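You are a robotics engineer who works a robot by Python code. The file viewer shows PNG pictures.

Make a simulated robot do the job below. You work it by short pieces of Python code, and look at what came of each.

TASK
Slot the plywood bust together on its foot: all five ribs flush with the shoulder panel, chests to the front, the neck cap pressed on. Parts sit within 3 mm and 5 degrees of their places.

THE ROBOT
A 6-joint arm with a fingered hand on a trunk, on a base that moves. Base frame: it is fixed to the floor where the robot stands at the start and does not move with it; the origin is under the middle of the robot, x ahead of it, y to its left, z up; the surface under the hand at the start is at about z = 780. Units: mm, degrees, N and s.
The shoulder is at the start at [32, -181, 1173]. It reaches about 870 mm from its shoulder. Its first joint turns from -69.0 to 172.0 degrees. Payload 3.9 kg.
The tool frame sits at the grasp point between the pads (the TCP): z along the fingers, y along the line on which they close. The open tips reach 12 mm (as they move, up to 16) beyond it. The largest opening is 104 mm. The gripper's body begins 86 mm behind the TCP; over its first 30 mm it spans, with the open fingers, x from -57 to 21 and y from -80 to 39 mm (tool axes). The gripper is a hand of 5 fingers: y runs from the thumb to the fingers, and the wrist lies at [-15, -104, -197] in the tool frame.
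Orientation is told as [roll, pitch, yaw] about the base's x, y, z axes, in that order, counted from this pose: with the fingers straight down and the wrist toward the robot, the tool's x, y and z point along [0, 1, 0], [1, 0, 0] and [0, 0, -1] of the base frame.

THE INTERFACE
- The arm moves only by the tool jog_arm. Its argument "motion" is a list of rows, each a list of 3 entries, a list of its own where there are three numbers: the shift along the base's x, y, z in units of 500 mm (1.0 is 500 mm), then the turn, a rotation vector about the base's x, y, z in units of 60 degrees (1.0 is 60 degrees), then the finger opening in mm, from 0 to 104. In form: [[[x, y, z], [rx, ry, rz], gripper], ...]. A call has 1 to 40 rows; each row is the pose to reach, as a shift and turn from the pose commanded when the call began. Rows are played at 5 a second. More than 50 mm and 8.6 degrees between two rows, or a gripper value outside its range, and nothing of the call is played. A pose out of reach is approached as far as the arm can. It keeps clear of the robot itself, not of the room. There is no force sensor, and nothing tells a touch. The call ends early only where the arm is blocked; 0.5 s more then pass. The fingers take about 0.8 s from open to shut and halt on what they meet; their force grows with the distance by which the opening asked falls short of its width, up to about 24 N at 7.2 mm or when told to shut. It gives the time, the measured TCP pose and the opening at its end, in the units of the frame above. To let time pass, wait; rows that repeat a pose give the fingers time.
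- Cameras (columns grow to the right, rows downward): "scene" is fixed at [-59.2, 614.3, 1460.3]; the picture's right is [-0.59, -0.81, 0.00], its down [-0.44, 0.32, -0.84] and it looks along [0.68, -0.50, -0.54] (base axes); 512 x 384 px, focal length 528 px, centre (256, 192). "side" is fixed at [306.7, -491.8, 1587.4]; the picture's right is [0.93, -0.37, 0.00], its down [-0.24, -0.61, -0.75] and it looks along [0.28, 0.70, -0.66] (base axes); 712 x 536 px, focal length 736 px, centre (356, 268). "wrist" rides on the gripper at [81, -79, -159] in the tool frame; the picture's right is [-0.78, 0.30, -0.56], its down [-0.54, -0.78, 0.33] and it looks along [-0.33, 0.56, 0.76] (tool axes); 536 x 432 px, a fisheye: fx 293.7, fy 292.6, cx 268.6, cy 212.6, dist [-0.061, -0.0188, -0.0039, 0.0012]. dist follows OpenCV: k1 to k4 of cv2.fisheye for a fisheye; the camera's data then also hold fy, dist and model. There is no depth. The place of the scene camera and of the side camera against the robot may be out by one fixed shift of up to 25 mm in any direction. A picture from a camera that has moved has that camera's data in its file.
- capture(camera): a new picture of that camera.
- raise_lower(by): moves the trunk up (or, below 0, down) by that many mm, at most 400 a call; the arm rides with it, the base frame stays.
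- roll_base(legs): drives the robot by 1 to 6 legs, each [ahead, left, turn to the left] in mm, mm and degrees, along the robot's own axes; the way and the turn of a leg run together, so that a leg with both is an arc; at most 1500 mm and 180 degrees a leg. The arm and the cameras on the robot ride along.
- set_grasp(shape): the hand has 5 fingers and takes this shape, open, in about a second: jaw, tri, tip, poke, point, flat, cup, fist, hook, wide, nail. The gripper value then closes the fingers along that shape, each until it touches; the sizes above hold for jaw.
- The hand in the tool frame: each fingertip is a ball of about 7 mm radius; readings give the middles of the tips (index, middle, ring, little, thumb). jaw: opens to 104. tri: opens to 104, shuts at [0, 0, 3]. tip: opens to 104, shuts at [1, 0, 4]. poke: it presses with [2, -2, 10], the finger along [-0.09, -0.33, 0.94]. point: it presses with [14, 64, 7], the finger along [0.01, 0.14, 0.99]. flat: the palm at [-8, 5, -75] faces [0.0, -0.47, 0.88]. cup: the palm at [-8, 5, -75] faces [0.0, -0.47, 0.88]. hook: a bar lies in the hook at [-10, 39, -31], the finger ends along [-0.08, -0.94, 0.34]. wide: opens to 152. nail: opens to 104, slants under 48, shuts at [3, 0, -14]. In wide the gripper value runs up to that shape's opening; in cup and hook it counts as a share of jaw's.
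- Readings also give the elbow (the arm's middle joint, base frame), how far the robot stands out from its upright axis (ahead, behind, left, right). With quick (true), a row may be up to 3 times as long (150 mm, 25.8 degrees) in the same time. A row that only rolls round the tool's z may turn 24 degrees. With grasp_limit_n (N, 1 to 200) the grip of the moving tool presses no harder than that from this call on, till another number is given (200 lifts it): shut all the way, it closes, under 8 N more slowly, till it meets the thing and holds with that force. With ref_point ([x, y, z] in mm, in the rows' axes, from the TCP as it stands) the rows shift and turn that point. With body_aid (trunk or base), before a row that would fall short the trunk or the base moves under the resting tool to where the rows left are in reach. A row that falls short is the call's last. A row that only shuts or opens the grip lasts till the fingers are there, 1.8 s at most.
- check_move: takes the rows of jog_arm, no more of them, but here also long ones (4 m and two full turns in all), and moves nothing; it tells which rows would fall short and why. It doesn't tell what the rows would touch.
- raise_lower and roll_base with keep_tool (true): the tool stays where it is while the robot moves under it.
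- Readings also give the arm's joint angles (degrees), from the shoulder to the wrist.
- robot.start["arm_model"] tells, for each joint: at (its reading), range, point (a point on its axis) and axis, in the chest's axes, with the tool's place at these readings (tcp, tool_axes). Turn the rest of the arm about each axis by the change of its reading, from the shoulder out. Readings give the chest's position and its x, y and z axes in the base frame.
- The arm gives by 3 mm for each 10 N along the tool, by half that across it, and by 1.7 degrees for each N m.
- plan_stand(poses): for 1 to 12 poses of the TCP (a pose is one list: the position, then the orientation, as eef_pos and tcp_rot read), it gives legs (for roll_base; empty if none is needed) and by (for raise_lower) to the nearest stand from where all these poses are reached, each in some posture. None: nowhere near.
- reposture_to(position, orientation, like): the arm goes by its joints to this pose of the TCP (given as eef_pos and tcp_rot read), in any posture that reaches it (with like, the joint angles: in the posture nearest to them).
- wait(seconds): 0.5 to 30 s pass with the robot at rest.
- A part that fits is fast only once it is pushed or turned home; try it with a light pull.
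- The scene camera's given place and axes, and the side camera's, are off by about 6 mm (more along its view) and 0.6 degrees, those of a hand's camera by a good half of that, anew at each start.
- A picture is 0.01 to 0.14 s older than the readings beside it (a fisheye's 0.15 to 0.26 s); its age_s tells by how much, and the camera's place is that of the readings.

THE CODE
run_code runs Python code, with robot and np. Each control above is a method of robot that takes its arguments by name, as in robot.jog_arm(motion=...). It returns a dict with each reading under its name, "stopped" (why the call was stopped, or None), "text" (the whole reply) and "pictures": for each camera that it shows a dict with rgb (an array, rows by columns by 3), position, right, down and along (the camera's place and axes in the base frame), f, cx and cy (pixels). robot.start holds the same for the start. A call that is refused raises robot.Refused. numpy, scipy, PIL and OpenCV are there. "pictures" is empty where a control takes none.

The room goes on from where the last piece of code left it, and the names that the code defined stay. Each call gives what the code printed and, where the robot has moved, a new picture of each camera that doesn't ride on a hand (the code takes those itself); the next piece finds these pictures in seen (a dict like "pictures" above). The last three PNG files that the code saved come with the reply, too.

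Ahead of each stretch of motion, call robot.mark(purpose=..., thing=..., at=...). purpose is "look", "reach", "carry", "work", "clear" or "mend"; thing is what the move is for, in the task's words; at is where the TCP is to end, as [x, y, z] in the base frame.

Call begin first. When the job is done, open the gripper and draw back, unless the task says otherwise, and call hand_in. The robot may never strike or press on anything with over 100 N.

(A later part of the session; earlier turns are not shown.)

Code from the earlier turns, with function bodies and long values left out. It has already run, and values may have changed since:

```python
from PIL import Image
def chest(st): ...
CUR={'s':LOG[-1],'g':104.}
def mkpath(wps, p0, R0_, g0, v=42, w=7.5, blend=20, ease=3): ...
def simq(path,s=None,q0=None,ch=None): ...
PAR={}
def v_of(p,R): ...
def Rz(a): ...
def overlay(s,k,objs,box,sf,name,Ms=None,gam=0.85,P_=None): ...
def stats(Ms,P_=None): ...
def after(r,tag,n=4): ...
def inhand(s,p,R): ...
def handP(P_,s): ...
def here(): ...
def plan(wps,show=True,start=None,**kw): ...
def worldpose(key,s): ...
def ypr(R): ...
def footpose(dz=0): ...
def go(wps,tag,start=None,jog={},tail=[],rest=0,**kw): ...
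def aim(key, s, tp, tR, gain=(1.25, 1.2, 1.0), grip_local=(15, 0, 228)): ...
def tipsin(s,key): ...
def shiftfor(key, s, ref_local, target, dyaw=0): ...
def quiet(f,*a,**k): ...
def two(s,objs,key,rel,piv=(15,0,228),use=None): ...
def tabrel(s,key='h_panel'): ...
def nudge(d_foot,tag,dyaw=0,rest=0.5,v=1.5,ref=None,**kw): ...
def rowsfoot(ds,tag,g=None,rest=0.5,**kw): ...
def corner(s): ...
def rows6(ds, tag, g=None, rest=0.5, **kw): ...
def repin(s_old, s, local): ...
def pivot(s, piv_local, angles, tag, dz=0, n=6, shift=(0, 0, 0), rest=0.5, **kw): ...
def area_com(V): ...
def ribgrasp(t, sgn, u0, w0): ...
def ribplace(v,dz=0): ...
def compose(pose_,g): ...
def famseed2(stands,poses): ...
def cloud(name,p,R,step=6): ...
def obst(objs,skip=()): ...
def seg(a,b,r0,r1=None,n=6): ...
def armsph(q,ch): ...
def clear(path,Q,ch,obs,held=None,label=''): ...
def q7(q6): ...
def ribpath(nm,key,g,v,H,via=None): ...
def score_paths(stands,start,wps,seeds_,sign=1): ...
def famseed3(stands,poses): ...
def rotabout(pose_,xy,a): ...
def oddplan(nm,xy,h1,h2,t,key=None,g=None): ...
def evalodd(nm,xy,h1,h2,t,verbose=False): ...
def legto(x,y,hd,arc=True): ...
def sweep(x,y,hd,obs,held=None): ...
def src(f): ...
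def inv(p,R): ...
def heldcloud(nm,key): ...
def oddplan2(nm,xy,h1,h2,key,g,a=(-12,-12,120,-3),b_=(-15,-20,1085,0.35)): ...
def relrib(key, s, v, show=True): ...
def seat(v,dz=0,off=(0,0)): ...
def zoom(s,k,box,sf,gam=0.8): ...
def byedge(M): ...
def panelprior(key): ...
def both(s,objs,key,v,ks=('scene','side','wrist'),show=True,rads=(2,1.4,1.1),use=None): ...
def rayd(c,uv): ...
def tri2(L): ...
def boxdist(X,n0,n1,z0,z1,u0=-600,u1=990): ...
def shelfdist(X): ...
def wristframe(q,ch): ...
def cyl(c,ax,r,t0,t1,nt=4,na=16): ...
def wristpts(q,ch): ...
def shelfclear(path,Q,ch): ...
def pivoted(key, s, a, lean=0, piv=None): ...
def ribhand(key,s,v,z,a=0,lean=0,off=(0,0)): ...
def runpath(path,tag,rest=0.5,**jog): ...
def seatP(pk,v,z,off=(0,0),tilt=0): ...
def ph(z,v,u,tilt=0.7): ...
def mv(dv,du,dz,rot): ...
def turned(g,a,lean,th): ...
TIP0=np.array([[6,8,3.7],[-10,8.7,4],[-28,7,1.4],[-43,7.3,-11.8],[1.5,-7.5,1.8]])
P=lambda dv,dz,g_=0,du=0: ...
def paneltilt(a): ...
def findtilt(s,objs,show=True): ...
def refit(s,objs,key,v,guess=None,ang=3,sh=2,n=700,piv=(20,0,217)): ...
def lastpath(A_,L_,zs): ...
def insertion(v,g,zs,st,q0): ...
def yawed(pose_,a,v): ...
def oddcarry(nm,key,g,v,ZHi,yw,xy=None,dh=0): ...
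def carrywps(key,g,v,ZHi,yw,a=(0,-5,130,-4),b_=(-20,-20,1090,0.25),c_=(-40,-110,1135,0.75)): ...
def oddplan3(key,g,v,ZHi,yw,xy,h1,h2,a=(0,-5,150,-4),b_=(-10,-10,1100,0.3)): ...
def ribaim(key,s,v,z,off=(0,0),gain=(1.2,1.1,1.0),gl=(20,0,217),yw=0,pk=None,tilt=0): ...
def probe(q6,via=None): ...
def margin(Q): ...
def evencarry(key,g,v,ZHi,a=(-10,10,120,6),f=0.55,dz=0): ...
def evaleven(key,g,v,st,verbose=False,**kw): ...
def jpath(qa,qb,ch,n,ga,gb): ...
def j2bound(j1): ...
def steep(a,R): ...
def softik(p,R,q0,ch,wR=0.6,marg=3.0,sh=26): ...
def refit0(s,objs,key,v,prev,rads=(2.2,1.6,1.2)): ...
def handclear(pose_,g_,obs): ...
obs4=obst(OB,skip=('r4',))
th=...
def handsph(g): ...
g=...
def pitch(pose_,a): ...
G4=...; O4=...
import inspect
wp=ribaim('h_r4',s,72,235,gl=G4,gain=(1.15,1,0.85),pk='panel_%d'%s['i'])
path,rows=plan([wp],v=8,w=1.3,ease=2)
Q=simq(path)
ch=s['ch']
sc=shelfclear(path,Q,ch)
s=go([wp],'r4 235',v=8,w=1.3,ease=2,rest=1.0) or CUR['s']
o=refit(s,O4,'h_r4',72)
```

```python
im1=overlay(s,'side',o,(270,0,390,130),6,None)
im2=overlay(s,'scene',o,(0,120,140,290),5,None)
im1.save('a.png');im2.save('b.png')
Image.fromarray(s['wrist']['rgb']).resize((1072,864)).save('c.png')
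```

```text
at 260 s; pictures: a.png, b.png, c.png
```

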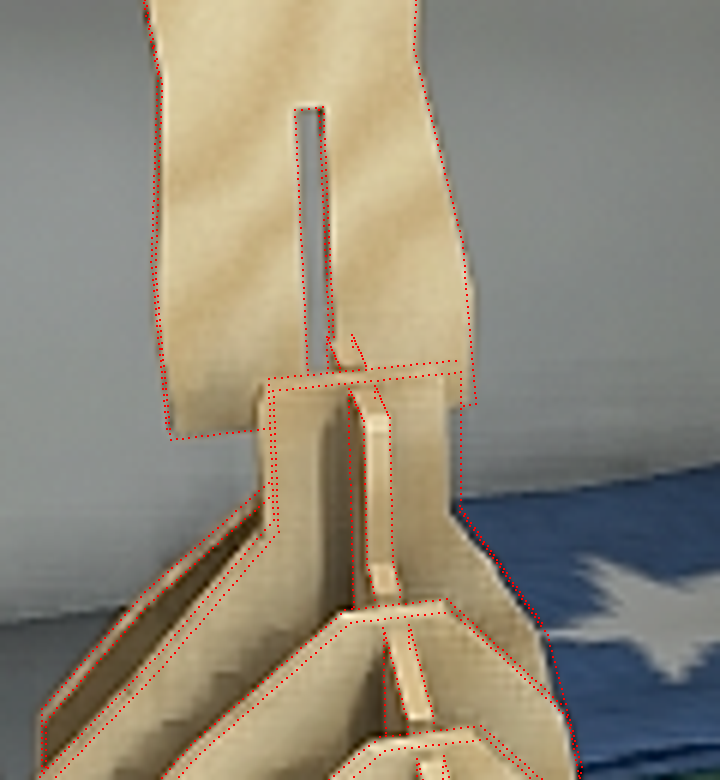

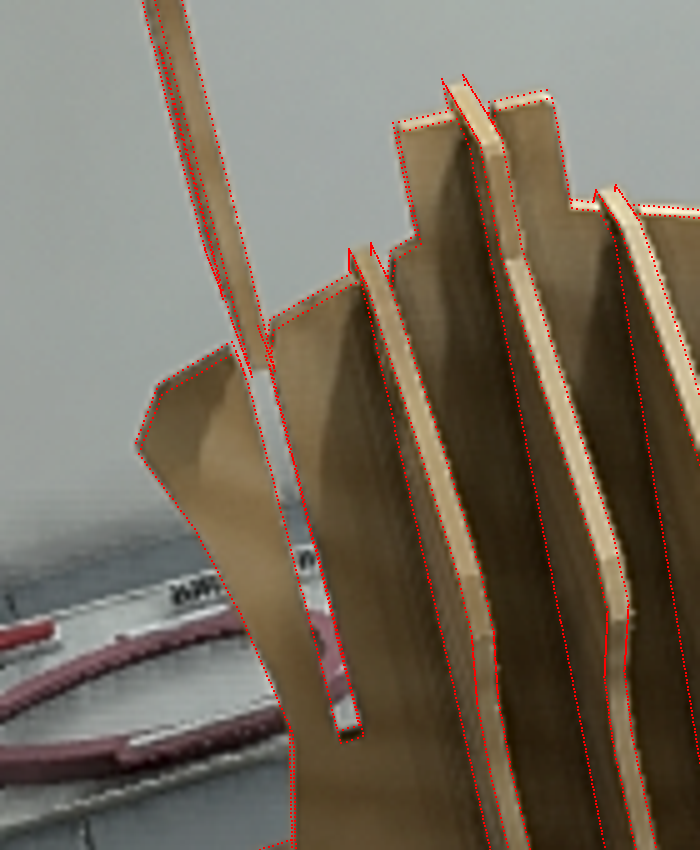

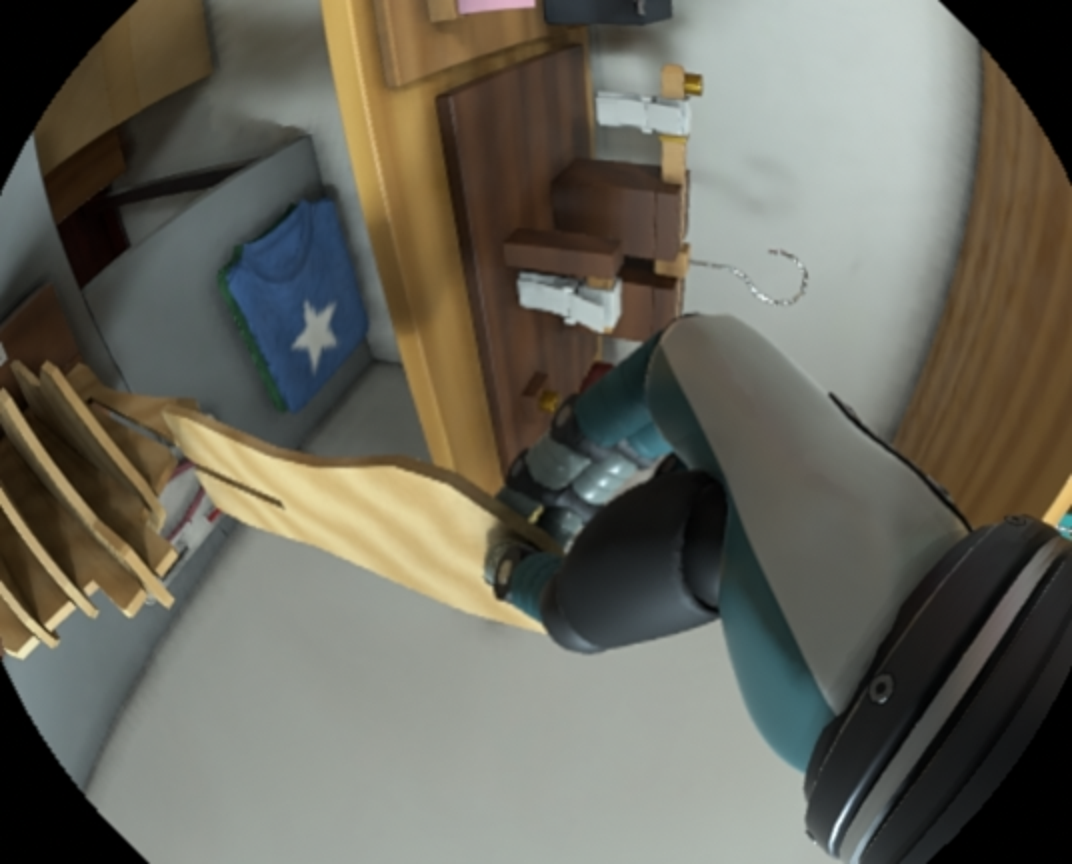

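```python
pk='panel_%d'%s['i']
w1=ribaim('h_r4',s,72,229,off=(0.3,0),gl=G4,gain=(1.1,1,0.85),pk=pk)
w2=ribaim('h_r4',s,72,154,off=(0.5,0),gl=G4,gain=(1.1,1,0.85),pk=pk)
path,rows=plan([w1,w2],v=14,w=0.6,ease=2,blend=4)
Q=simq(path);sc=shelfclear(path,Q,ch);print(sc.min(0));clear(path,Q,ch,obs4)
print([np.round(p[0],1).tolist() for p in path])
```

```text
rows 8 ik ok True margin [107.  27.  38. 151.  13. 104.] max step 2.0 end [ 41.   5. 106.  13. -94. -68.]
[ 92.67 152.62]
 {}
[[592.1, 469.0, 1274.3], [591.2, 468.6, 1269.1], [591.2, 468.5, 1255.8], [591.2, 468.5, 1242.5], [591.3, 468.4, 1229.2], [591.3, 468.4, 1215.9], [591.4, 468.4, 1202.6], [591.4, 468.3, 1195.9]]
at 260 s; pictures: none, as the robot has not moved
```

```python
robot.mark(purpose='carry',thing='left outer rib',at=[float(x) for x in w2[0].round()])
s=runpath(path,'r4 154',rest=0.8) or CUR['s']
o=refit(s,O4,'h_r4',72)
```

```text
r4 154 108 t 262.5 stopped None | hand [ 591.41  468.97 1195.41] [-45.94   4.8   93.17] | read [ 591.1  468.  1196.5] [-46.    4.6  93.2] gap 2.3 q [ 41.2   4.4 106.7  12.4 -94.9 -68. ] base [-49.8, 312.5, 37.1] chest z 1344.9
108 in panel frame: bottom [  2.   -0.4 153.3] w130 [  1.2  -0.  283.3] w220 [  0.6   0.2 373.3] rot [-0.15 -0.37  0.51] | panel tilt [ 0.27 -0.02  0.14]
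in hand [ 123.45    7.84  160.03 -164.47  -17.86   70.21] tips [[31.5, -7.9, 192.4], [20.9, -8.7, 205.1], [11.6, -8.0, 221.4], [9.5, -9.7, 239.3], [25.8, 7.6, 199.2]]
at 263 s; pictures: scene, side
```

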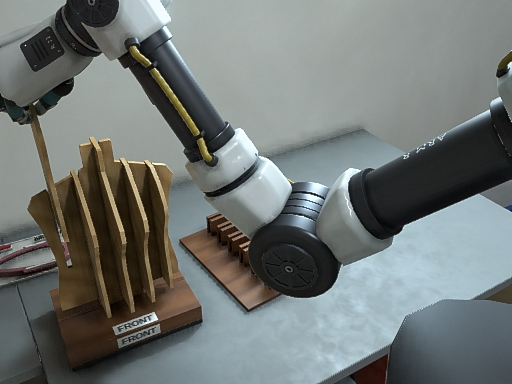

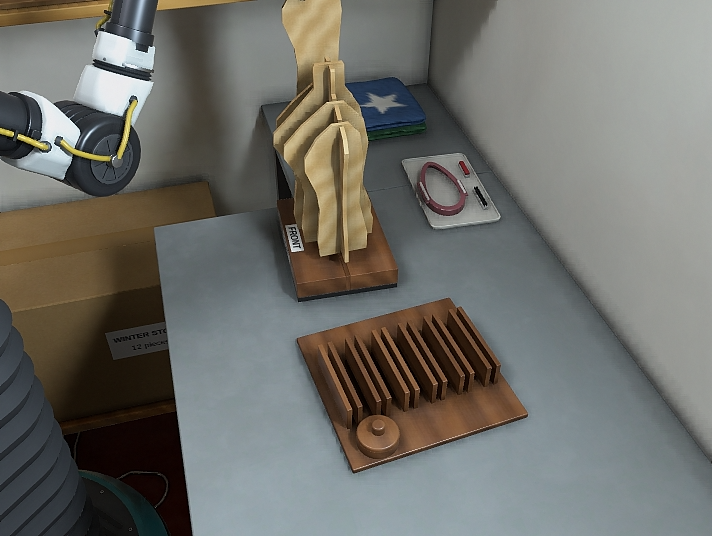

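```python
pk='panel_%d'%s['i']
w1=ribaim('h_r4',s,72,150,off=(0.4,0),gl=G4,gain=(1.1,1,0.85),pk=pk)
w2=ribaim('h_r4',s,72,85.5,off=(0.1,0.2),gl=G4,gain=(1.1,1,0.85),pk=pk)
p1=mkpath([w1,(w1[0]+(w2[0]-w1[0])*0.15,w1[1],0)],*here(),CUR['g'],v=4,w=0.4,ease=1,blend=2)
p2=mkpath([w2],p1[-1][0],p1[-1][1],0,v=12,w=0.6,ease=2)
path=p1+p2
Q=simq(path);sc=shelfclear(path,Q,ch);print(sc.min(0),margin(Q) if 'margin' in globals() else '');clear(path,Q,ch,obs4)
print([np.round(p[0],1).tolist() for p in path])
assert sc.min()>12
robot.mark(purpose='carry',thing='left outer rib',at=[float(x) for x in w2[0].round()])
s=runpath(path,'r4 85',rest=0.8) or CUR['s']
o=refit(s,O4,'h_r4',72)
```

```text
[ 74.29 195.88] 18.7875817217621
 {'hand-panel': (42.5, 9), 'hand-r3': (46.6, 9), 'hand-r1': (47.4, 9)}
[[591.6, 468.5, 1192.8], [591.6, 468.7, 1189.5], [591.6, 468.8, 1185.7], [591.7, 468.8, 1181.8], [591.7, 468.8, 1176.4], [591.8, 468.8, 1165.4], [591.9, 468.9, 1154.4], [592.0, 468.9, 1143.5], [592.1, 468.9, 1132.5], [592.1, 468.9, 1127.0]]
r4 85 109 t 265.8 stopped None | hand [ 592.89  470.39 1128.16] [-46.17   4.36  92.63] | read [ 592.5  470.5 1128.6] [-46.2   4.2  92.7] gap 2.3 q [ 32.7   4.1 105.4  11.6 -84.9 -69.1] base [-49.8, 312.5, 37.1] chest z 1344.9
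109 in panel frame: bottom [ 0.7 -2.9 85.5] w130 [ -0.2  -0.5 215.5] w220 [ -0.8   1.3 305.5] rot [-1.09 -0.36  0.68] | panel tilt [ 0.35 -0.03  0.1 ]
in hand [ 126.5     7.06  157.15 -163.89  -16.67   71.71] tips [[31.9, -7.7, 191.9], [20.4, -8.9, 205.0], [11.9, -9.6, 219.4], [9.7, -9.5, 239.4], [25.4, 7.4, 198.8]]
at 266 s; pictures: scene, side
```

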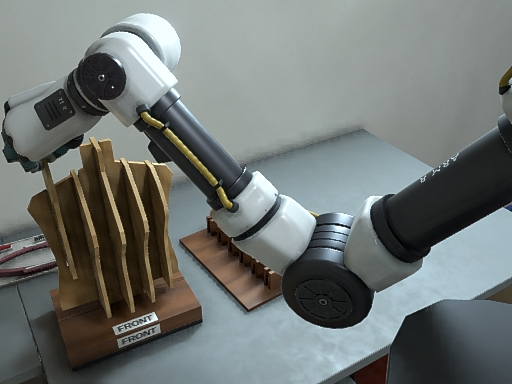

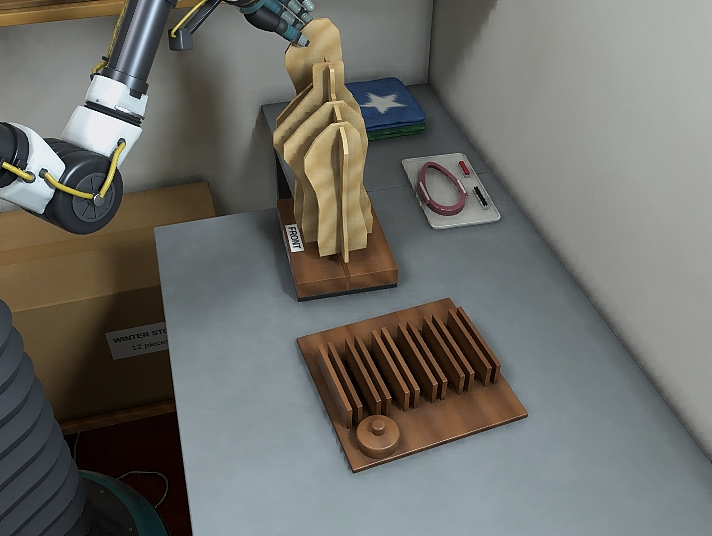

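```python
im1=overlay(s,'side',o,(260,0,390,200),5,None)
im2=overlay(s,'scene',o,(20,150,120,310),6,None)
im3=overlay(s,'wrist',o,(0,130,330,432),3,None)
im1.save('a.png');im2.save('b.png');im3.save('c.png')
o2,Ms=both(s,o,'h_r4',72);stats([M for M in Ms if M['name']=='r4'])
```

```text
109 in panel frame: bottom [ 0.7 -2.9 85.5] w130 [ -0.2  -0.5 215.5] w220 [ -0.8   1.3 305.5] rot [-1.09 -0.36  0.68] | panel tilt [ 0.35 -0.03  0.09]
109 scene r4 n54 0.20; 109 side r4 n23 0.16; 109 wrist r4 n161 0.31
at 266 s; pictures: a.png, b.png, c.png
```

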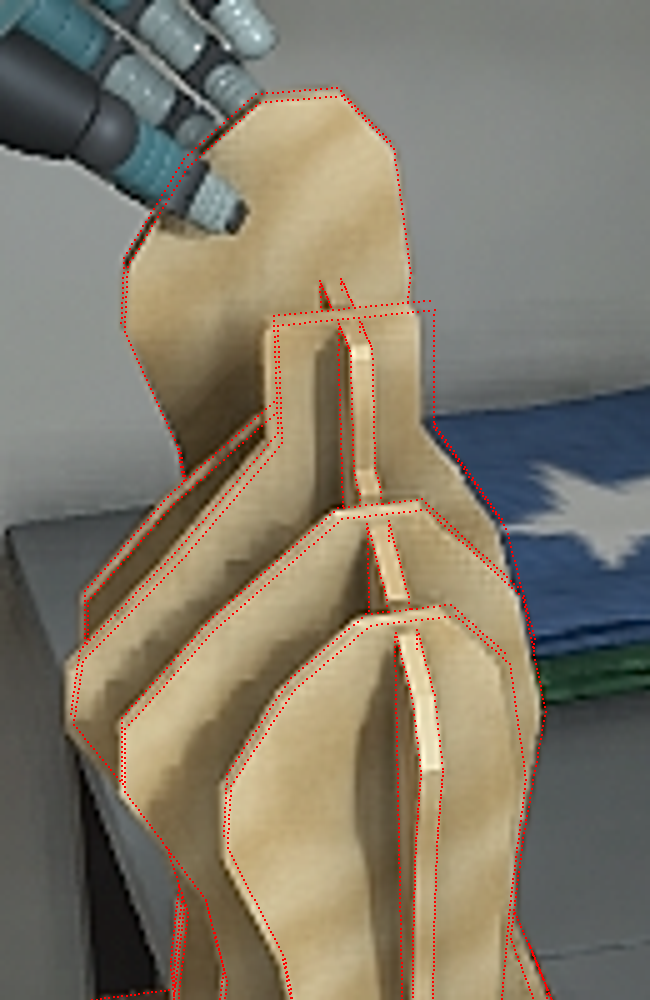

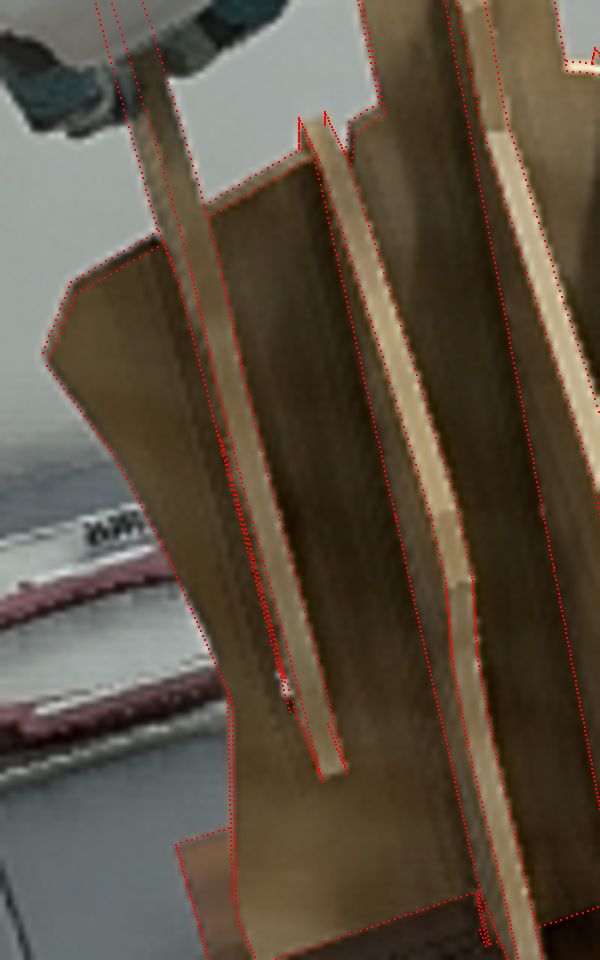

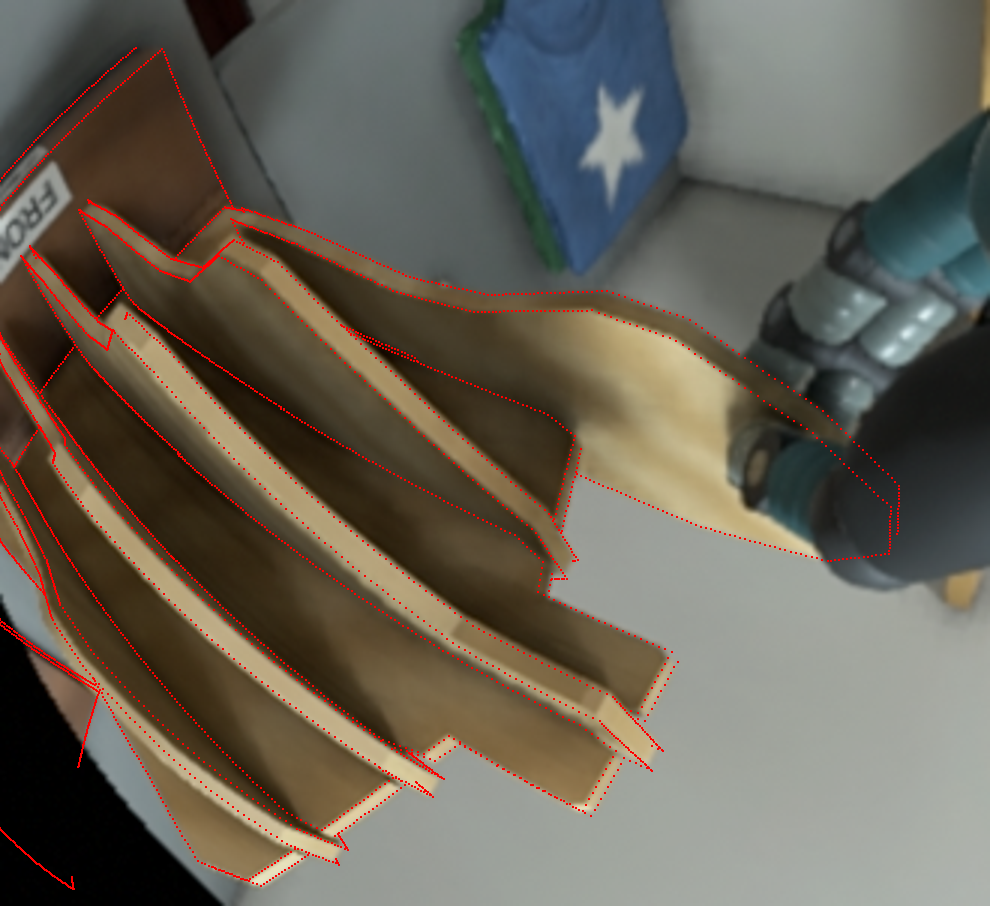

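```python
pk='panel_%d'%s['i']
w1=ribaim('h_r4',s,72,83,off=(0.1,0.3),gl=G4,gain=(1.0,1.05,0.7),pk=pk)
s=go([w1],'r4 83',v=3,w=0.5,ease=1,rest=0.7) or CUR['s']
o=refit0(s,O4,'h_r4',72,'h_r4109')
```

```text
rows 3 ik ok True margin [ 98.  27.  39. 152.  32. 103.] max step 1.0 end [ 32.   4. 105.  11. -82. -69.]
r4 83 110 t 267.3 stopped None | hand [ 591.65  469.23 1124.63] [-47.35   4.17  92.1 ] | read [ 591.1  469.8 1124.9] [-47.5   4.1  92. ] gap 2.3 q [ 31.6   3.6 105.9  10.4 -83.2 -69.5] base [-49.8, 312.5, 37.1] chest z 1344.9
110 in panel frame: bottom [ 0.8  0.1 83. ] w130 [  0.3   0.4 213. ] w220 [ -0.    0.5 303. ] rot [-0.11 -0.2   0.11] | panel tilt [ 0.38 -0.04  0.06]
110 scene r4 n47 0.15; 110 side r4 n18 0.15; 110 wrist r4 n168 0.26
in hand [ 126.9     6.36  156.68 -163.56  -16.63   71.9 ] tips [[30.6, -8.6, 192.6], [20.6, -8.8, 204.9], [12.1, -9.6, 219.3], [9.9, -9.3, 239.3], [25.5, 7.4, 198.7]]
at 267 s; pictures: scene, side
```

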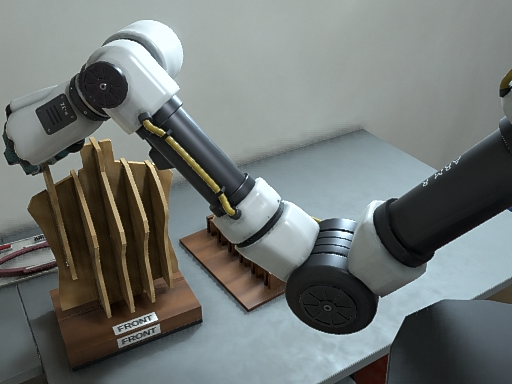

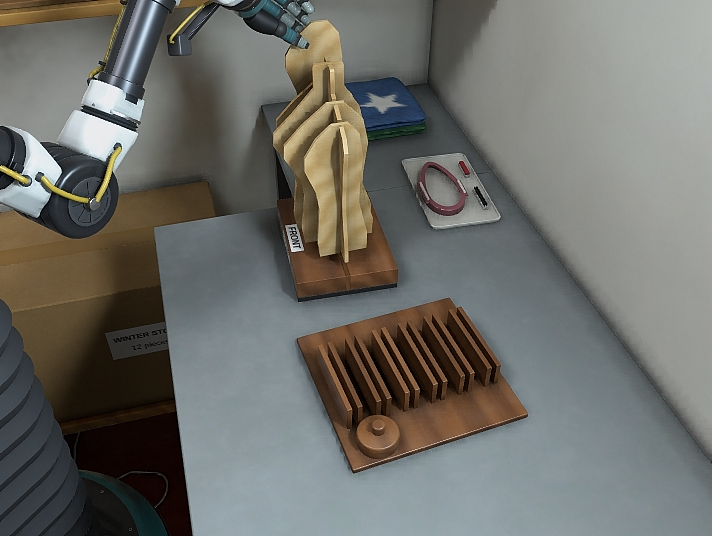

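```python
pk='panel_%d'%s['i']
w1=ribaim('h_r4',s,72,72,off=(0.3,0.2),gl=G4,gain=(0.6,1.0,0.5),pk=pk)
robot.mark(purpose='carry',thing='left outer rib',at=[float(x) for x in w1[0].round()])
s=go([w1],'r4 72',v=4,w=0.5,ease=1,rest=0.6) or CUR['s']
o=refit0(s,O4,'h_r4',72,'h_r4110')
pk='panel_%d'%s['i']
g=compose(inv(worldpose('h_r4',s)),handP(PAR,s));th=tipsin(s,'h_r4')[4]
for a in (0,-4,-8,-12):
    for lean in (0,-5,-10,-14):
        print(a,lean,handclear(compose(seatP(pk,72,-1.5),turned(g,a,lean,th)),0,obs4),handclear(compose(seatP(pk,72,-1.5),turned(g,a,lean,th)),15,obs4))
```

```text
rows 3 ik ok True margin [ 96.  27.  39. 153.  33. 102.] max step 1.0 end [ 30.   4. 104.  11. -80. -70.]
r4 72 111 t 268.9 stopped None | hand [ 590.96  469.96 1114.53] [-47.45   4.1   92.08] | read [ 591.2  468.7 1113.2] [-47.5   3.9  92.1] gap 2.3 q [ 30.3   3.5 105.6  10.3 -81.6 -69.7] base [-49.8, 312.5, 37.1] chest z 1344.9
111 in panel frame: bottom [ 0.7 -0.5 71.9] w130 [  0.5  -0.1 201.9] w220 [  0.3   0.1 291.9] rot [-0.15 -0.1   0.21] | panel tilt [ 0.42 -0.01  0.06]
111 scene r4 n48 0.18; 111 side r4 n16 0.08; 111 wrist r4 n150 0.24
in hand [ 126.79    6.71  156.87 -163.62  -16.63   71.97] tips [[30.9, -8.4, 192.6], [20.8, -8.7, 205.0], [12.3, -9.4, 219.4], [10.2, -9.2, 239.3], [25.8, 7.5, 198.7]]
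Traceback (most recent call last):
  File "code192", line 7, in <module>
    g=compose(inv(worldpose('h_r4',s)),handP(PAR,s));th=tipsin(s,'h_r4')[4]
              ~~~^^^^^^^^^^^^^^^^^^^^^
TypeError: inv() missing 1 required positional argument: 'R'
at 269 s; pictures: scene, side
```

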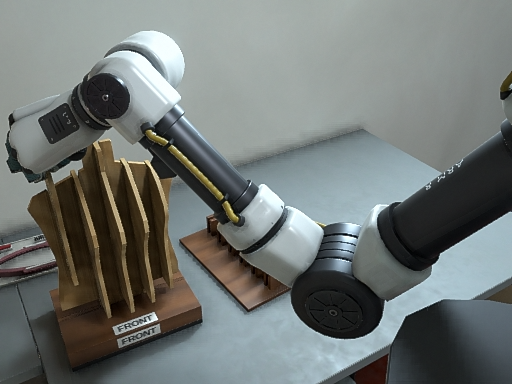

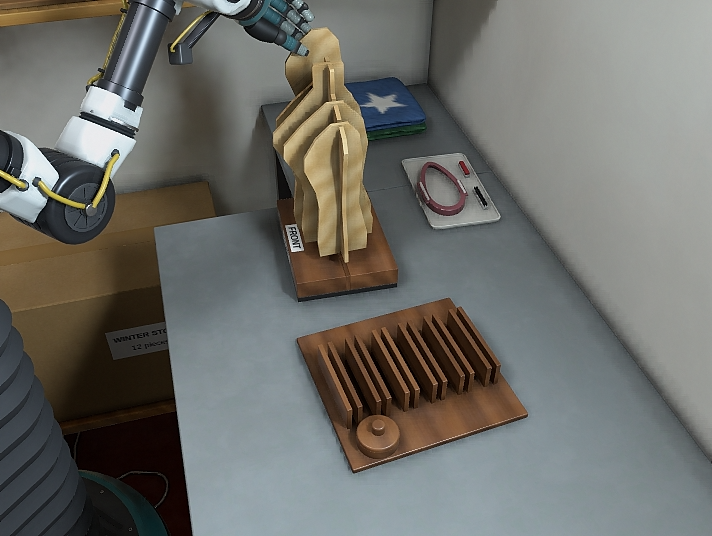

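```python
g=compose(inv(*worldpose('h_r4',s)),handP(PAR,s));th=tipsin(s,'h_r4')[4]
for a in (0,-4,-8,-12):
    for lean in (0,-5,-10,-14):
        print(a,lean,handclear(compose(seatP(pk,72,-1.5),turned(g,a,lean,th)),0,obs4),handclear(compose(seatP(pk,72,-1.5),turned(g,a,lean,th)),15,obs4))
print(ypr(g[1]), g[1].round(2))
```

```text
0 0 {'panel': 4.8, 'r1': 0.3, 'r3': 22.2} {'panel': 5.4, 'r1': -1.5, 'r3': 20.4}
0 -5 {'panel': 4.6, 'r1': 2.5} {'panel': 5.6, 'r1': 0.7, 'r3': 24.4}
0 -10 {'panel': 4.4, 'r1': 4.8} {'panel': 5.3, 'r1': 3.0}
0 -14 {'panel': 4.7, 'r1': 6.7} {'panel': 5.4, 'r1': 4.8}
-4 0 {'panel': 6.1, 'r1': 0.1, 'r3': 22.3} {'panel': 6.7, 'r1': -1.6, 'r3': 20.6}
-4 -5 {'panel': 6.2, 'r1': 2.3} {'panel': 6.9, 'r1': 0.5, 'r3': 24.4}
-4 -10 {'panel': 5.9, 'r1': 4.5} {'panel': 6.7, 'r1': 2.7}
-4 -14 {'panel': 6.1, 'r1': 6.3} {'panel': 6.9, 'r1': 4.5}
-8 0 {'panel': 7.6, 'r1': -0.1, 'r3': 22.3} {'panel': 8.2, 'r1': -1.9, 'r3': 20.6}
-8 -5 {'panel': 7.8, 'r1': 1.9} {'panel': 8.3, 'r1': 0.1, 'r3': 24.3}
-8 -10 {'panel': 7.5, 'r1': 4.0} {'panel': 8.2, 'r1': 2.3}
-8 -14 {'panel': 7.6, 'r1': 5.8} {'panel': 8.3, 'r1': 4.1}
-12 0 {'panel': 9.1, 'r1': -0.6, 'r3': 22.2} {'panel': 9.8, 'r1': -2.4, 'r3': 20.4}
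-12 -5 {'panel': 9.3, 'r1': 1.4} {'panel': 9.8, 'r1': -0.3, 'r3': 23.9}
-12 -10 {'panel': 9.2, 'r1': 3.5} {'panel': 9.8, 'r1': 1.8}
-12 -14 {'panel': 9.1, 'r1': 5.2} {'panel': 9.8, 'r1': 3.4}
[-174.39   47.02   14.05] [[ 0.66  0.17 -0.73]
 [ 0.17 -0.98 -0.08]
 [-0.73 -0.07 -0.68]]
at 269 s; pictures: none, as the robot has not moved
```

```python
zs=[68,61,52,43,34,25,17,10,5,1.5,-1.5]
path=[]
for z in zs:
    f=np.clip((61-z)/(61-17),0,1)
    p,R=compose(seatP(pk,72,z,off=(0.3,0)),turned(g,-3*f,-10*f,th));path.append((p,R,0))
    print(z,handclear((p,R),0,obs4))
Q=simq(path);sc=shelfclear(path,Q,ch);print('shelf',sc.min(0),'margin',margin(Q),Q[:,6].all(),Q[-1].round());clear(path,Q,ch,obs4)
print(here()[0].round(1),path[0][0].round(1))
```

```text
68 {}
61 {}
52 {}
43 {'panel': 21.1, 'r1': 21.6}
34 {'panel': 18.2, 'r1': 18.0}
25 {'panel': 14.5, 'r1': 14.9}
17 {'panel': 10.7, 'r1': 12.5}
10 {'panel': 6.8, 'r1': 9.8}
5 {'panel': 5.7, 'r1': 8.3}
1.5 {'panel': 5.8, 'r1': 6.2}
-1.5 {'panel': 5.5, 'r1': 4.4}
shelf [ 63.02 258.69] margin 15.883776933895206 True [ 27.  -1.  96.   0. -74. -77.   1.]
 {'hand-r1': (4.4, 10), 'hand-panel': (5.5, 10), 'hand-r3': (29.7, 10), 'hand-r5': (63.3, 10)}
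[ 591.3  468.9 1113. ] [ 591.3  469.  1109. ]
at 269 s; pictures: none, as the robot has not moved
```

```python
robot.mark(purpose='carry',thing='left outer rib',at=[float(x) for x in path[-1][0].round()])
s=runpath(path,'r4 seat',rest=0.6) or CUR['s']
guess=inhand(s,*seatP(pk,72,0)) if False else None
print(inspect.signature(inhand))
```

```text
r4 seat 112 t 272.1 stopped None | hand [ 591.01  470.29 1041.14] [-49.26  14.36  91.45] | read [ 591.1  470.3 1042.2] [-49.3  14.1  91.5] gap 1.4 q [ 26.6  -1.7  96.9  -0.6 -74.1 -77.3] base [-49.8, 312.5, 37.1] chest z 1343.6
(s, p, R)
at 272 s; pictures: scene, side
```

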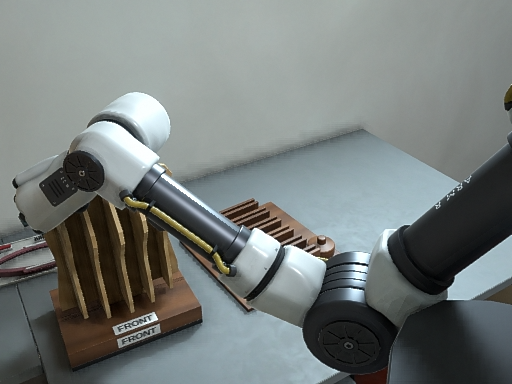

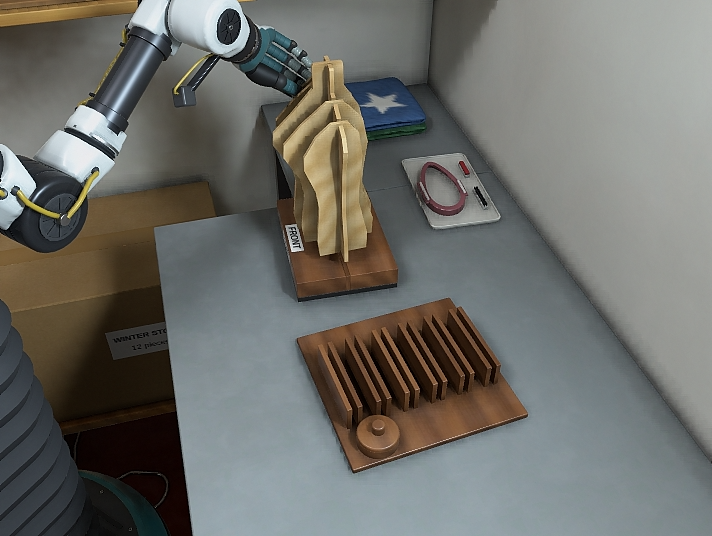

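```python
guess=inhand(s,*seatP(pk,72,0))
o=refit0(s,O4,'h_r4',72,guess)
im2=overlay(s,'scene',o,(20,170,140,340),5,None)
im3=overlay(s,'wrist',o,(0,130,330,432),3,None)
im2.save('b.png');im3.save('c.png')
```

```text
Traceback (most recent call last):
  File "code196", line 2, in <module>
    o=refit0(s,O4,'h_r4',72,guess)
  File "code159", line 3, in refit0
    PAR[key]=PAR[prev].copy() if isinstance(prev,str) else prev.copy();PAR['d_%d'%s['i']]=PRI['d_%d'%s['i']][0].copy()
                                                           ^^^^^^^^^
AttributeError: 'tuple' object has no attribute 'copy'
at 272 s; pictures: none, as the robot has not moved
```

```python
gg=inhand(s,*seatP(pk,72,0));guess=v_of(*gg)
o=refit0(s,O4,'h_r4',72,guess)
im2=overlay(s,'scene',o,(20,170,140,340),5,None)
im3=overlay(s,'wrist',o,(0,130,330,432),3,None)
im2.save('b.png');im3.save('c.png')
```

```text
112 in panel frame: bottom [ 0.7 -0.9  0.1] w130 [ -0.3  -1.4 130.1] w220 [ -1.   -1.8 220.1] rot [ 0.2  -0.46  4.84] | panel tilt [ 0.46 -0.2  -0.05]
112 scene r4 n61 0.14; 112 wrist r4 n148 0.19
in hand [127.29  41.48 149.37 153.69  14.92 -70.47] tips [[30.2, -7.9, 190.5], [19.5, -8.7, 203.5], [11.3, -10.1, 218.2], [10.2, -15.3, 237.5], [25.4, 9.3, 199.3]]
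at 272 s; pictures: b.png, c.png
```

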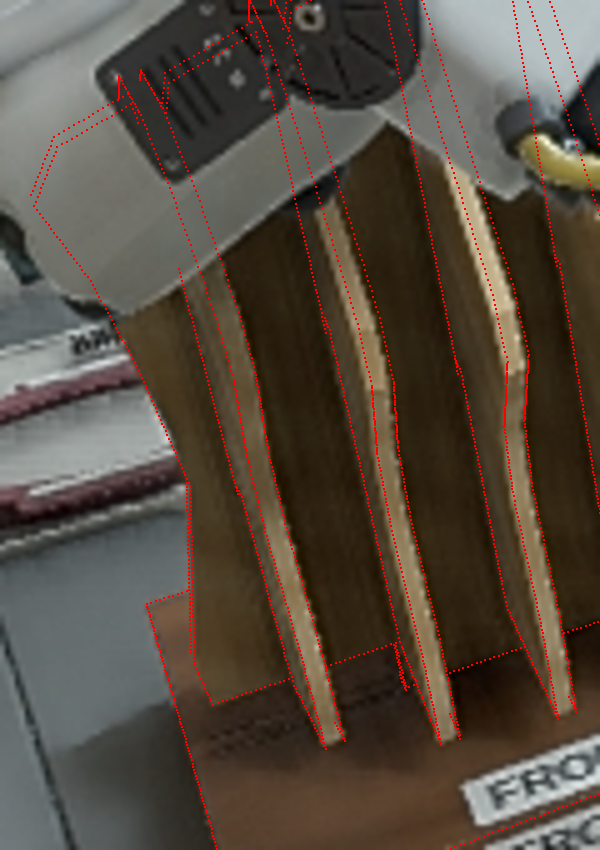

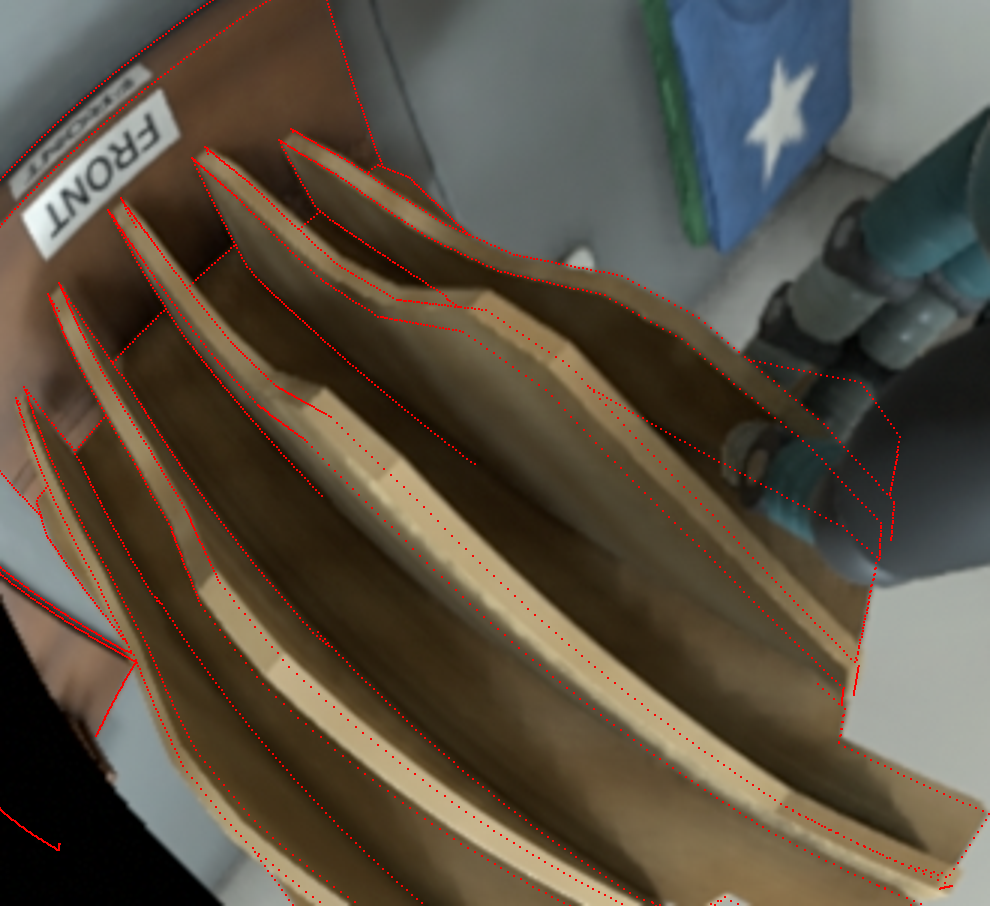

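```python
pk='panel_%d'%s['i']
c0,_=seatP(pk,72,0);hp,hR=here()
def yawabout(pose_,c,a):
    D=Rz(a);return c+D@(pose_[0]-c),D@pose_[1]
tp,tR=yawabout((hp,hR),c0,-5.0)
print(handclear((tp,tR),0,obs4),handclear((tp,tR),15,obs4))
path,rows=plan([(tp,tR,0)],v=3,w=1.7,ease=1)
Q=simq(path);print(shelfclear(path,Q,ch).min(0),margin(Q))
robot.mark(purpose='work',thing='left outer rib',at=[float(x) for x in tp.round()])
s=runpath(path,'r4 square',rest=0.6) or CUR['s']
o=refit0(s,O4,'h_r4',72,'h_r4112',rads=(3,2.2,1.6,1.2))
```

```text
{'panel': 4.9, 'r1': 10.9} {'panel': 5.1, 'r1': 8.9}
rows 3 ik ok True margin [ 93.  19.  49. 157.  42.  96.] max step 2.0 end [ 28.  -4.  93.  -7. -72. -73.]
[ 58.03 293.96] 12.299238741852434
r4 square 113 t 273.6 stopped None | hand [ 593.19  472.2  1039.4 ] [-49.1   14.08  86.85] | read [ 591.3  473.7 1039.7] [-49.2  13.9  86.9] gap 1.5 q [ 27.4  -3.8  94.7  -6.2 -72.7 -73.2] base [-49.8, 312.5, 37.1] chest z 1343.6
113 in panel frame: bottom [ 0.9 -1.3  0.2] w130 [ -0.3  -1.9 130.2] w220 [ -1.2  -2.3 220.2] rot [ 0.25 -0.54  3.55] | panel tilt [ 0.27 -0.6  -0.21]
113 scene r4 n59 0.09; 113 wrist r4 n148 0.23
in hand [127.41  40.66 148.99 153.52  10.23 -69.84] tips [[29.4, -8.3, 190.2], [18.8, -10.2, 203.7], [11.0, -9.8, 217.4], [9.1, -14.0, 237.3], [25.6, 9.2, 198.9]]
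at 274 s; pictures: scene, side
```

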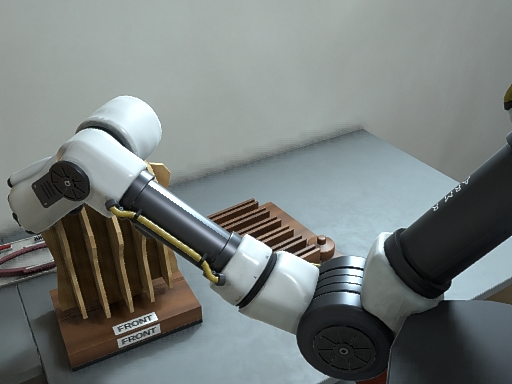

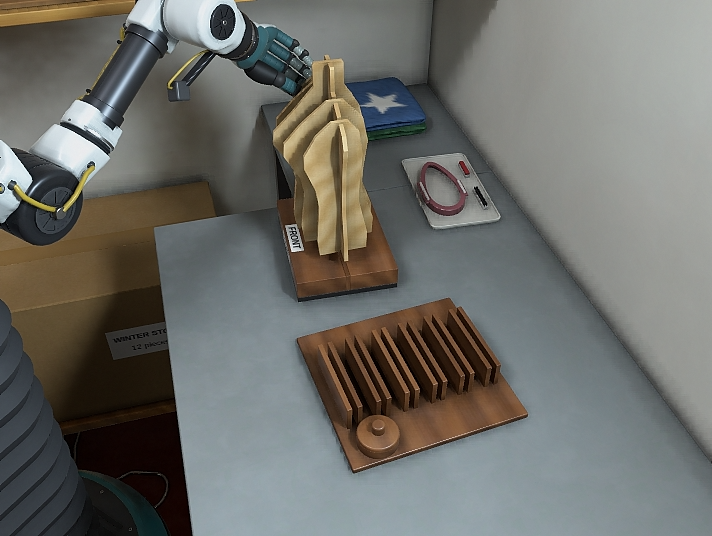

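```python
pk0='panel_111'
sp_=seatP(pk0,72,-0.5)
thw=sp_[0]+sp_[1]@th
for lean,yw in [(-3,-2),(-3,-3),(-2,-2),(-4,-3),(0,-3)]:
    P_=yawabout(compose(sp_,turned(g,-3,lean,th)),thw,yw)
    print(lean,yw,handclear(P_,0,obs4),handclear(P_,14,obs4),P_[0].round(1))
print(here()[0].round(1), (here()[0]+here()[1]@TIP0[4]).round(1) if 'TIP0' in globals() else '', thw.round(1))
print(tipsin(s,'h_r4'), s['tips'])
```

```text
-3 -2 {'panel': 5.0, 'r1': 2.9} {'panel': 5.4, 'r1': 1.3} [ 592.2  469.3 1039.8]
-3 -3 {'panel': 4.6, 'r1': 3.3} {'panel': 4.9, 'r1': 1.7} [ 592.4  469.4 1039.8]
-2 -2 {'panel': 4.9, 'r1': 2.5} {'panel': 5.4, 'r1': 0.9, 'r3': 24.3} [ 592.2  469.3 1040. ]
-4 -3 {'panel': 4.7, 'r1': 3.8} {'panel': 5.0, 'r1': 2.1} [ 592.4  469.4 1039.7]
0 -3 {'panel': 4.5, 'r1': 2.0} {'panel': 4.9, 'r1': 0.4, 'r3': 23.6} [ 592.3  469.3 1040.3]
[ 592.7  473.  1039.2] [ 592.6  465.2 1038.8] [ 594.3  459.7 1039.6]
[[ 29.45  -8.26 190.2 ]
 [ 18.83 -10.25 203.69]
 [ 10.96  -9.83 217.38]
 [  9.08 -14.04 237.28]
 [ 25.59   9.23 198.89]] [[  5.8   7.1   3.4]
 [-11.4   5.7   2.5]
 [-26.5   2.   -0.3]
 [-43.1   1.6 -12.2]
 [  0.2 -12.    2.9]]
at 274 s; pictures: none, as the robot has not moved
```

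```python
tp,tR=yawabout(compose(sp_,turned(g,-3,-4,th)),thw,-3);tp=tp+[0,0.5,0]
path,rows=plan([(tp,tR,0)],v=3,w=2.0,ease=1)
Q=simq(path);print(shelfclear(path,Q,ch).min(0),margin(Q))
robot.mark(purpose='work',thing='left outer rib',at=[float(x) for x in tp.round()])
s=runpath(path,'r4 square2',rest=0.6) or CUR['s']
o=refit0(s,O4,'h_r4',72,v_of(*inhand(s,seatP(pk0,72,0)[0],Rz(2)@seatP(pk0,72,0)[1])),rads=(3,2.2,1.6,1.2))
im2=overlay(s,'scene',o,(20,170,140,340),5,None)
im3=overlay(s,'wrist',o,(0,130,330,432),3,None)
im2.save('b.png');im3.save('c.png')
```

```text
rows 4 ik ok True margin [ 91.  20.  46. 160.  44.  99.] max step 2.0 end [ 25.  -0.  98.   2. -69. -72.]
[ 61.23 297.62] 13.488554643276492
r4 square2 114 t 275.6 stopped None | hand [ 592.89  468.3  1041.16] [-50.1    8.77  88.3 ] | read [ 591.   468.7 1042.1] [-50.2   8.7  88.3] gap 0.4 q [ 24.2  -1.1  98.8   0.1 -69.6 -72.4] base [-49.8, 312.5, 37.1] chest z 1343.6
114 in panel frame: bottom [ 0.4  0.6 -0. ] w130 [  0.1  -0.  130. ] w220 [ -0.2  -0.4 220. ] rot [ 0.25 -0.17  3.49] | panel tilt [ 0.41 -0.06 -0.2 ]
114 scene r4 n60 0.12; 114 wrist r4 n155 0.22
in hand [130.95  25.37 150.69 157.45   9.72 -72.88] tips [[30.4, -8.0, 189.6], [20.1, -8.5, 204.5], [12.4, -7.5, 218.3], [11.2, -10.4, 239.1], [26.5, 8.3, 198.6]]
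at 276 s; pictures: scene, side, b.png, c.png
```

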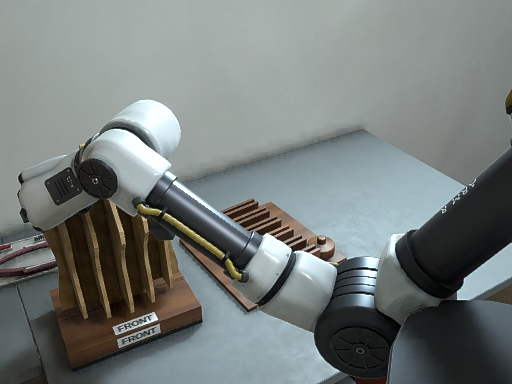

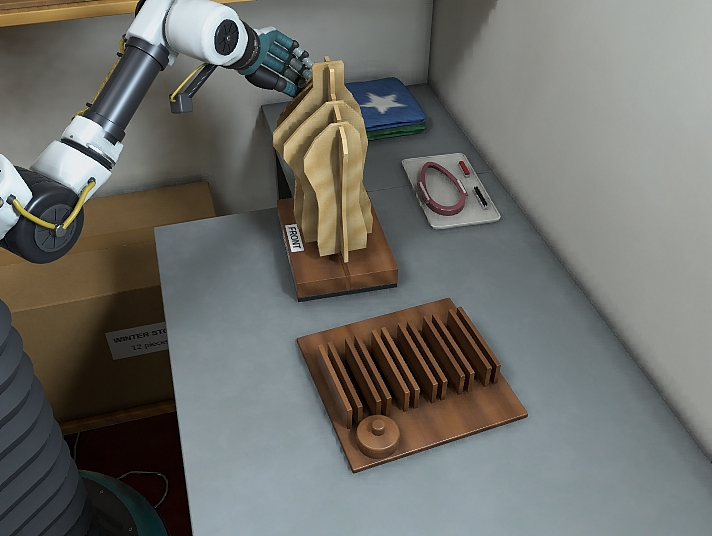

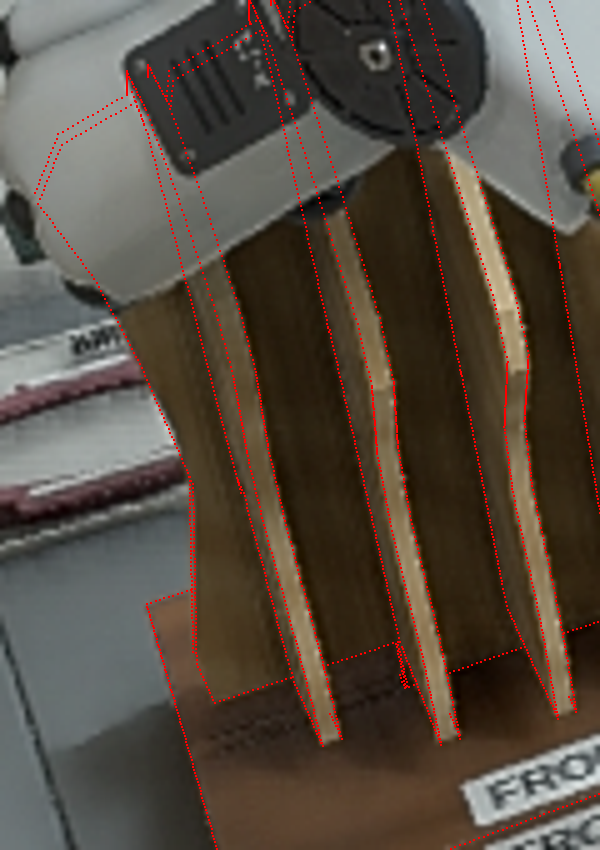

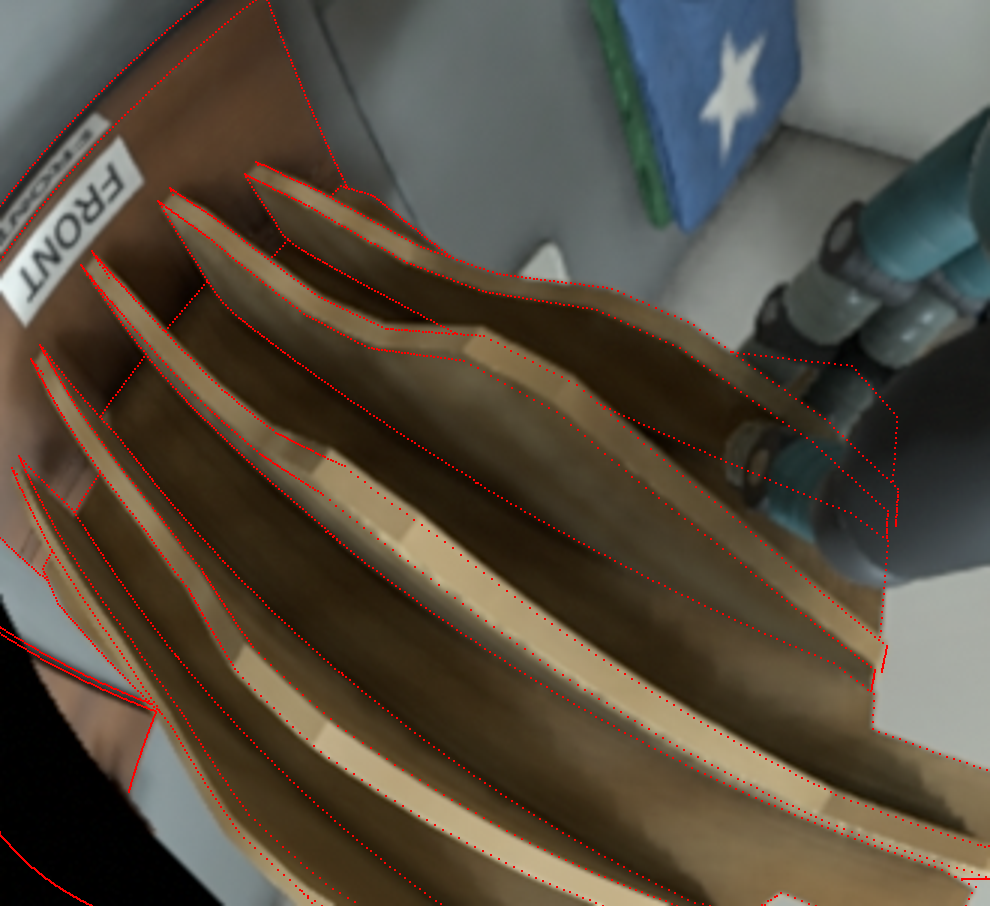

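```python
fp,fR=footpose()
hp,hR=here();tp=hp-1.7*fR[:,0]
path=[(hp-0.85*fR[:,0],hR,0),(tp,hR,0)]
robot.mark(purpose='work',thing='left outer rib',at=[float(x) for x in tp.round()])
s=runpath(path,'r4 square3',rest=0.6) or CUR['s']
o=refit0(s,O4,'h_r4',72,v_of(*inhand(s,seatP(pk0,72,0)[0],Rz(1.5)@seatP(pk0,72,0)[1])),rads=(3,2.2,1.6,1.2))
im2=overlay(s,'scene',o,(20,170,140,340),5,None)
im3=overlay(s,'wrist',o,(0,130,330,432),3,None)
im2.save('b.png');im3.save('c.png')
```

```text
r4 square3 115 t 276.8 stopped None | hand [ 591.52  470.92 1041.32] [-49.94   8.75  88.35] | read [ 590.3  470.9 1041.6] [-50.2   8.7  88.3] gap 0.4 q [ 24.4  -1.4  98.5  -0.1 -69.5 -72.5] base [-49.8, 312.5, 37.1] chest z 1343.6
115 in panel frame: bottom [ 0.6 -0.3 -0.3] w130 [ -0.1  -0.6 129.7] w220 [ -0.5  -0.8 219.7] rot [ 0.14 -0.31  2.54] | panel tilt [ 0.39 -0.21 -0.14]
115 scene r4 n35 0.12; 115 wrist r4 n158 0.26
in hand [131.24  24.12 150.81 157.85  10.86 -73.3 ] tips [[31.3, -7.2, 189.3], [20.4, -8.5, 204.6], [13.5, -8.1, 220.6], [11.6, -10.5, 239.2], [26.6, 8.3, 198.7]]
at 277 s; pictures: scene, side, b.png, c.png
```

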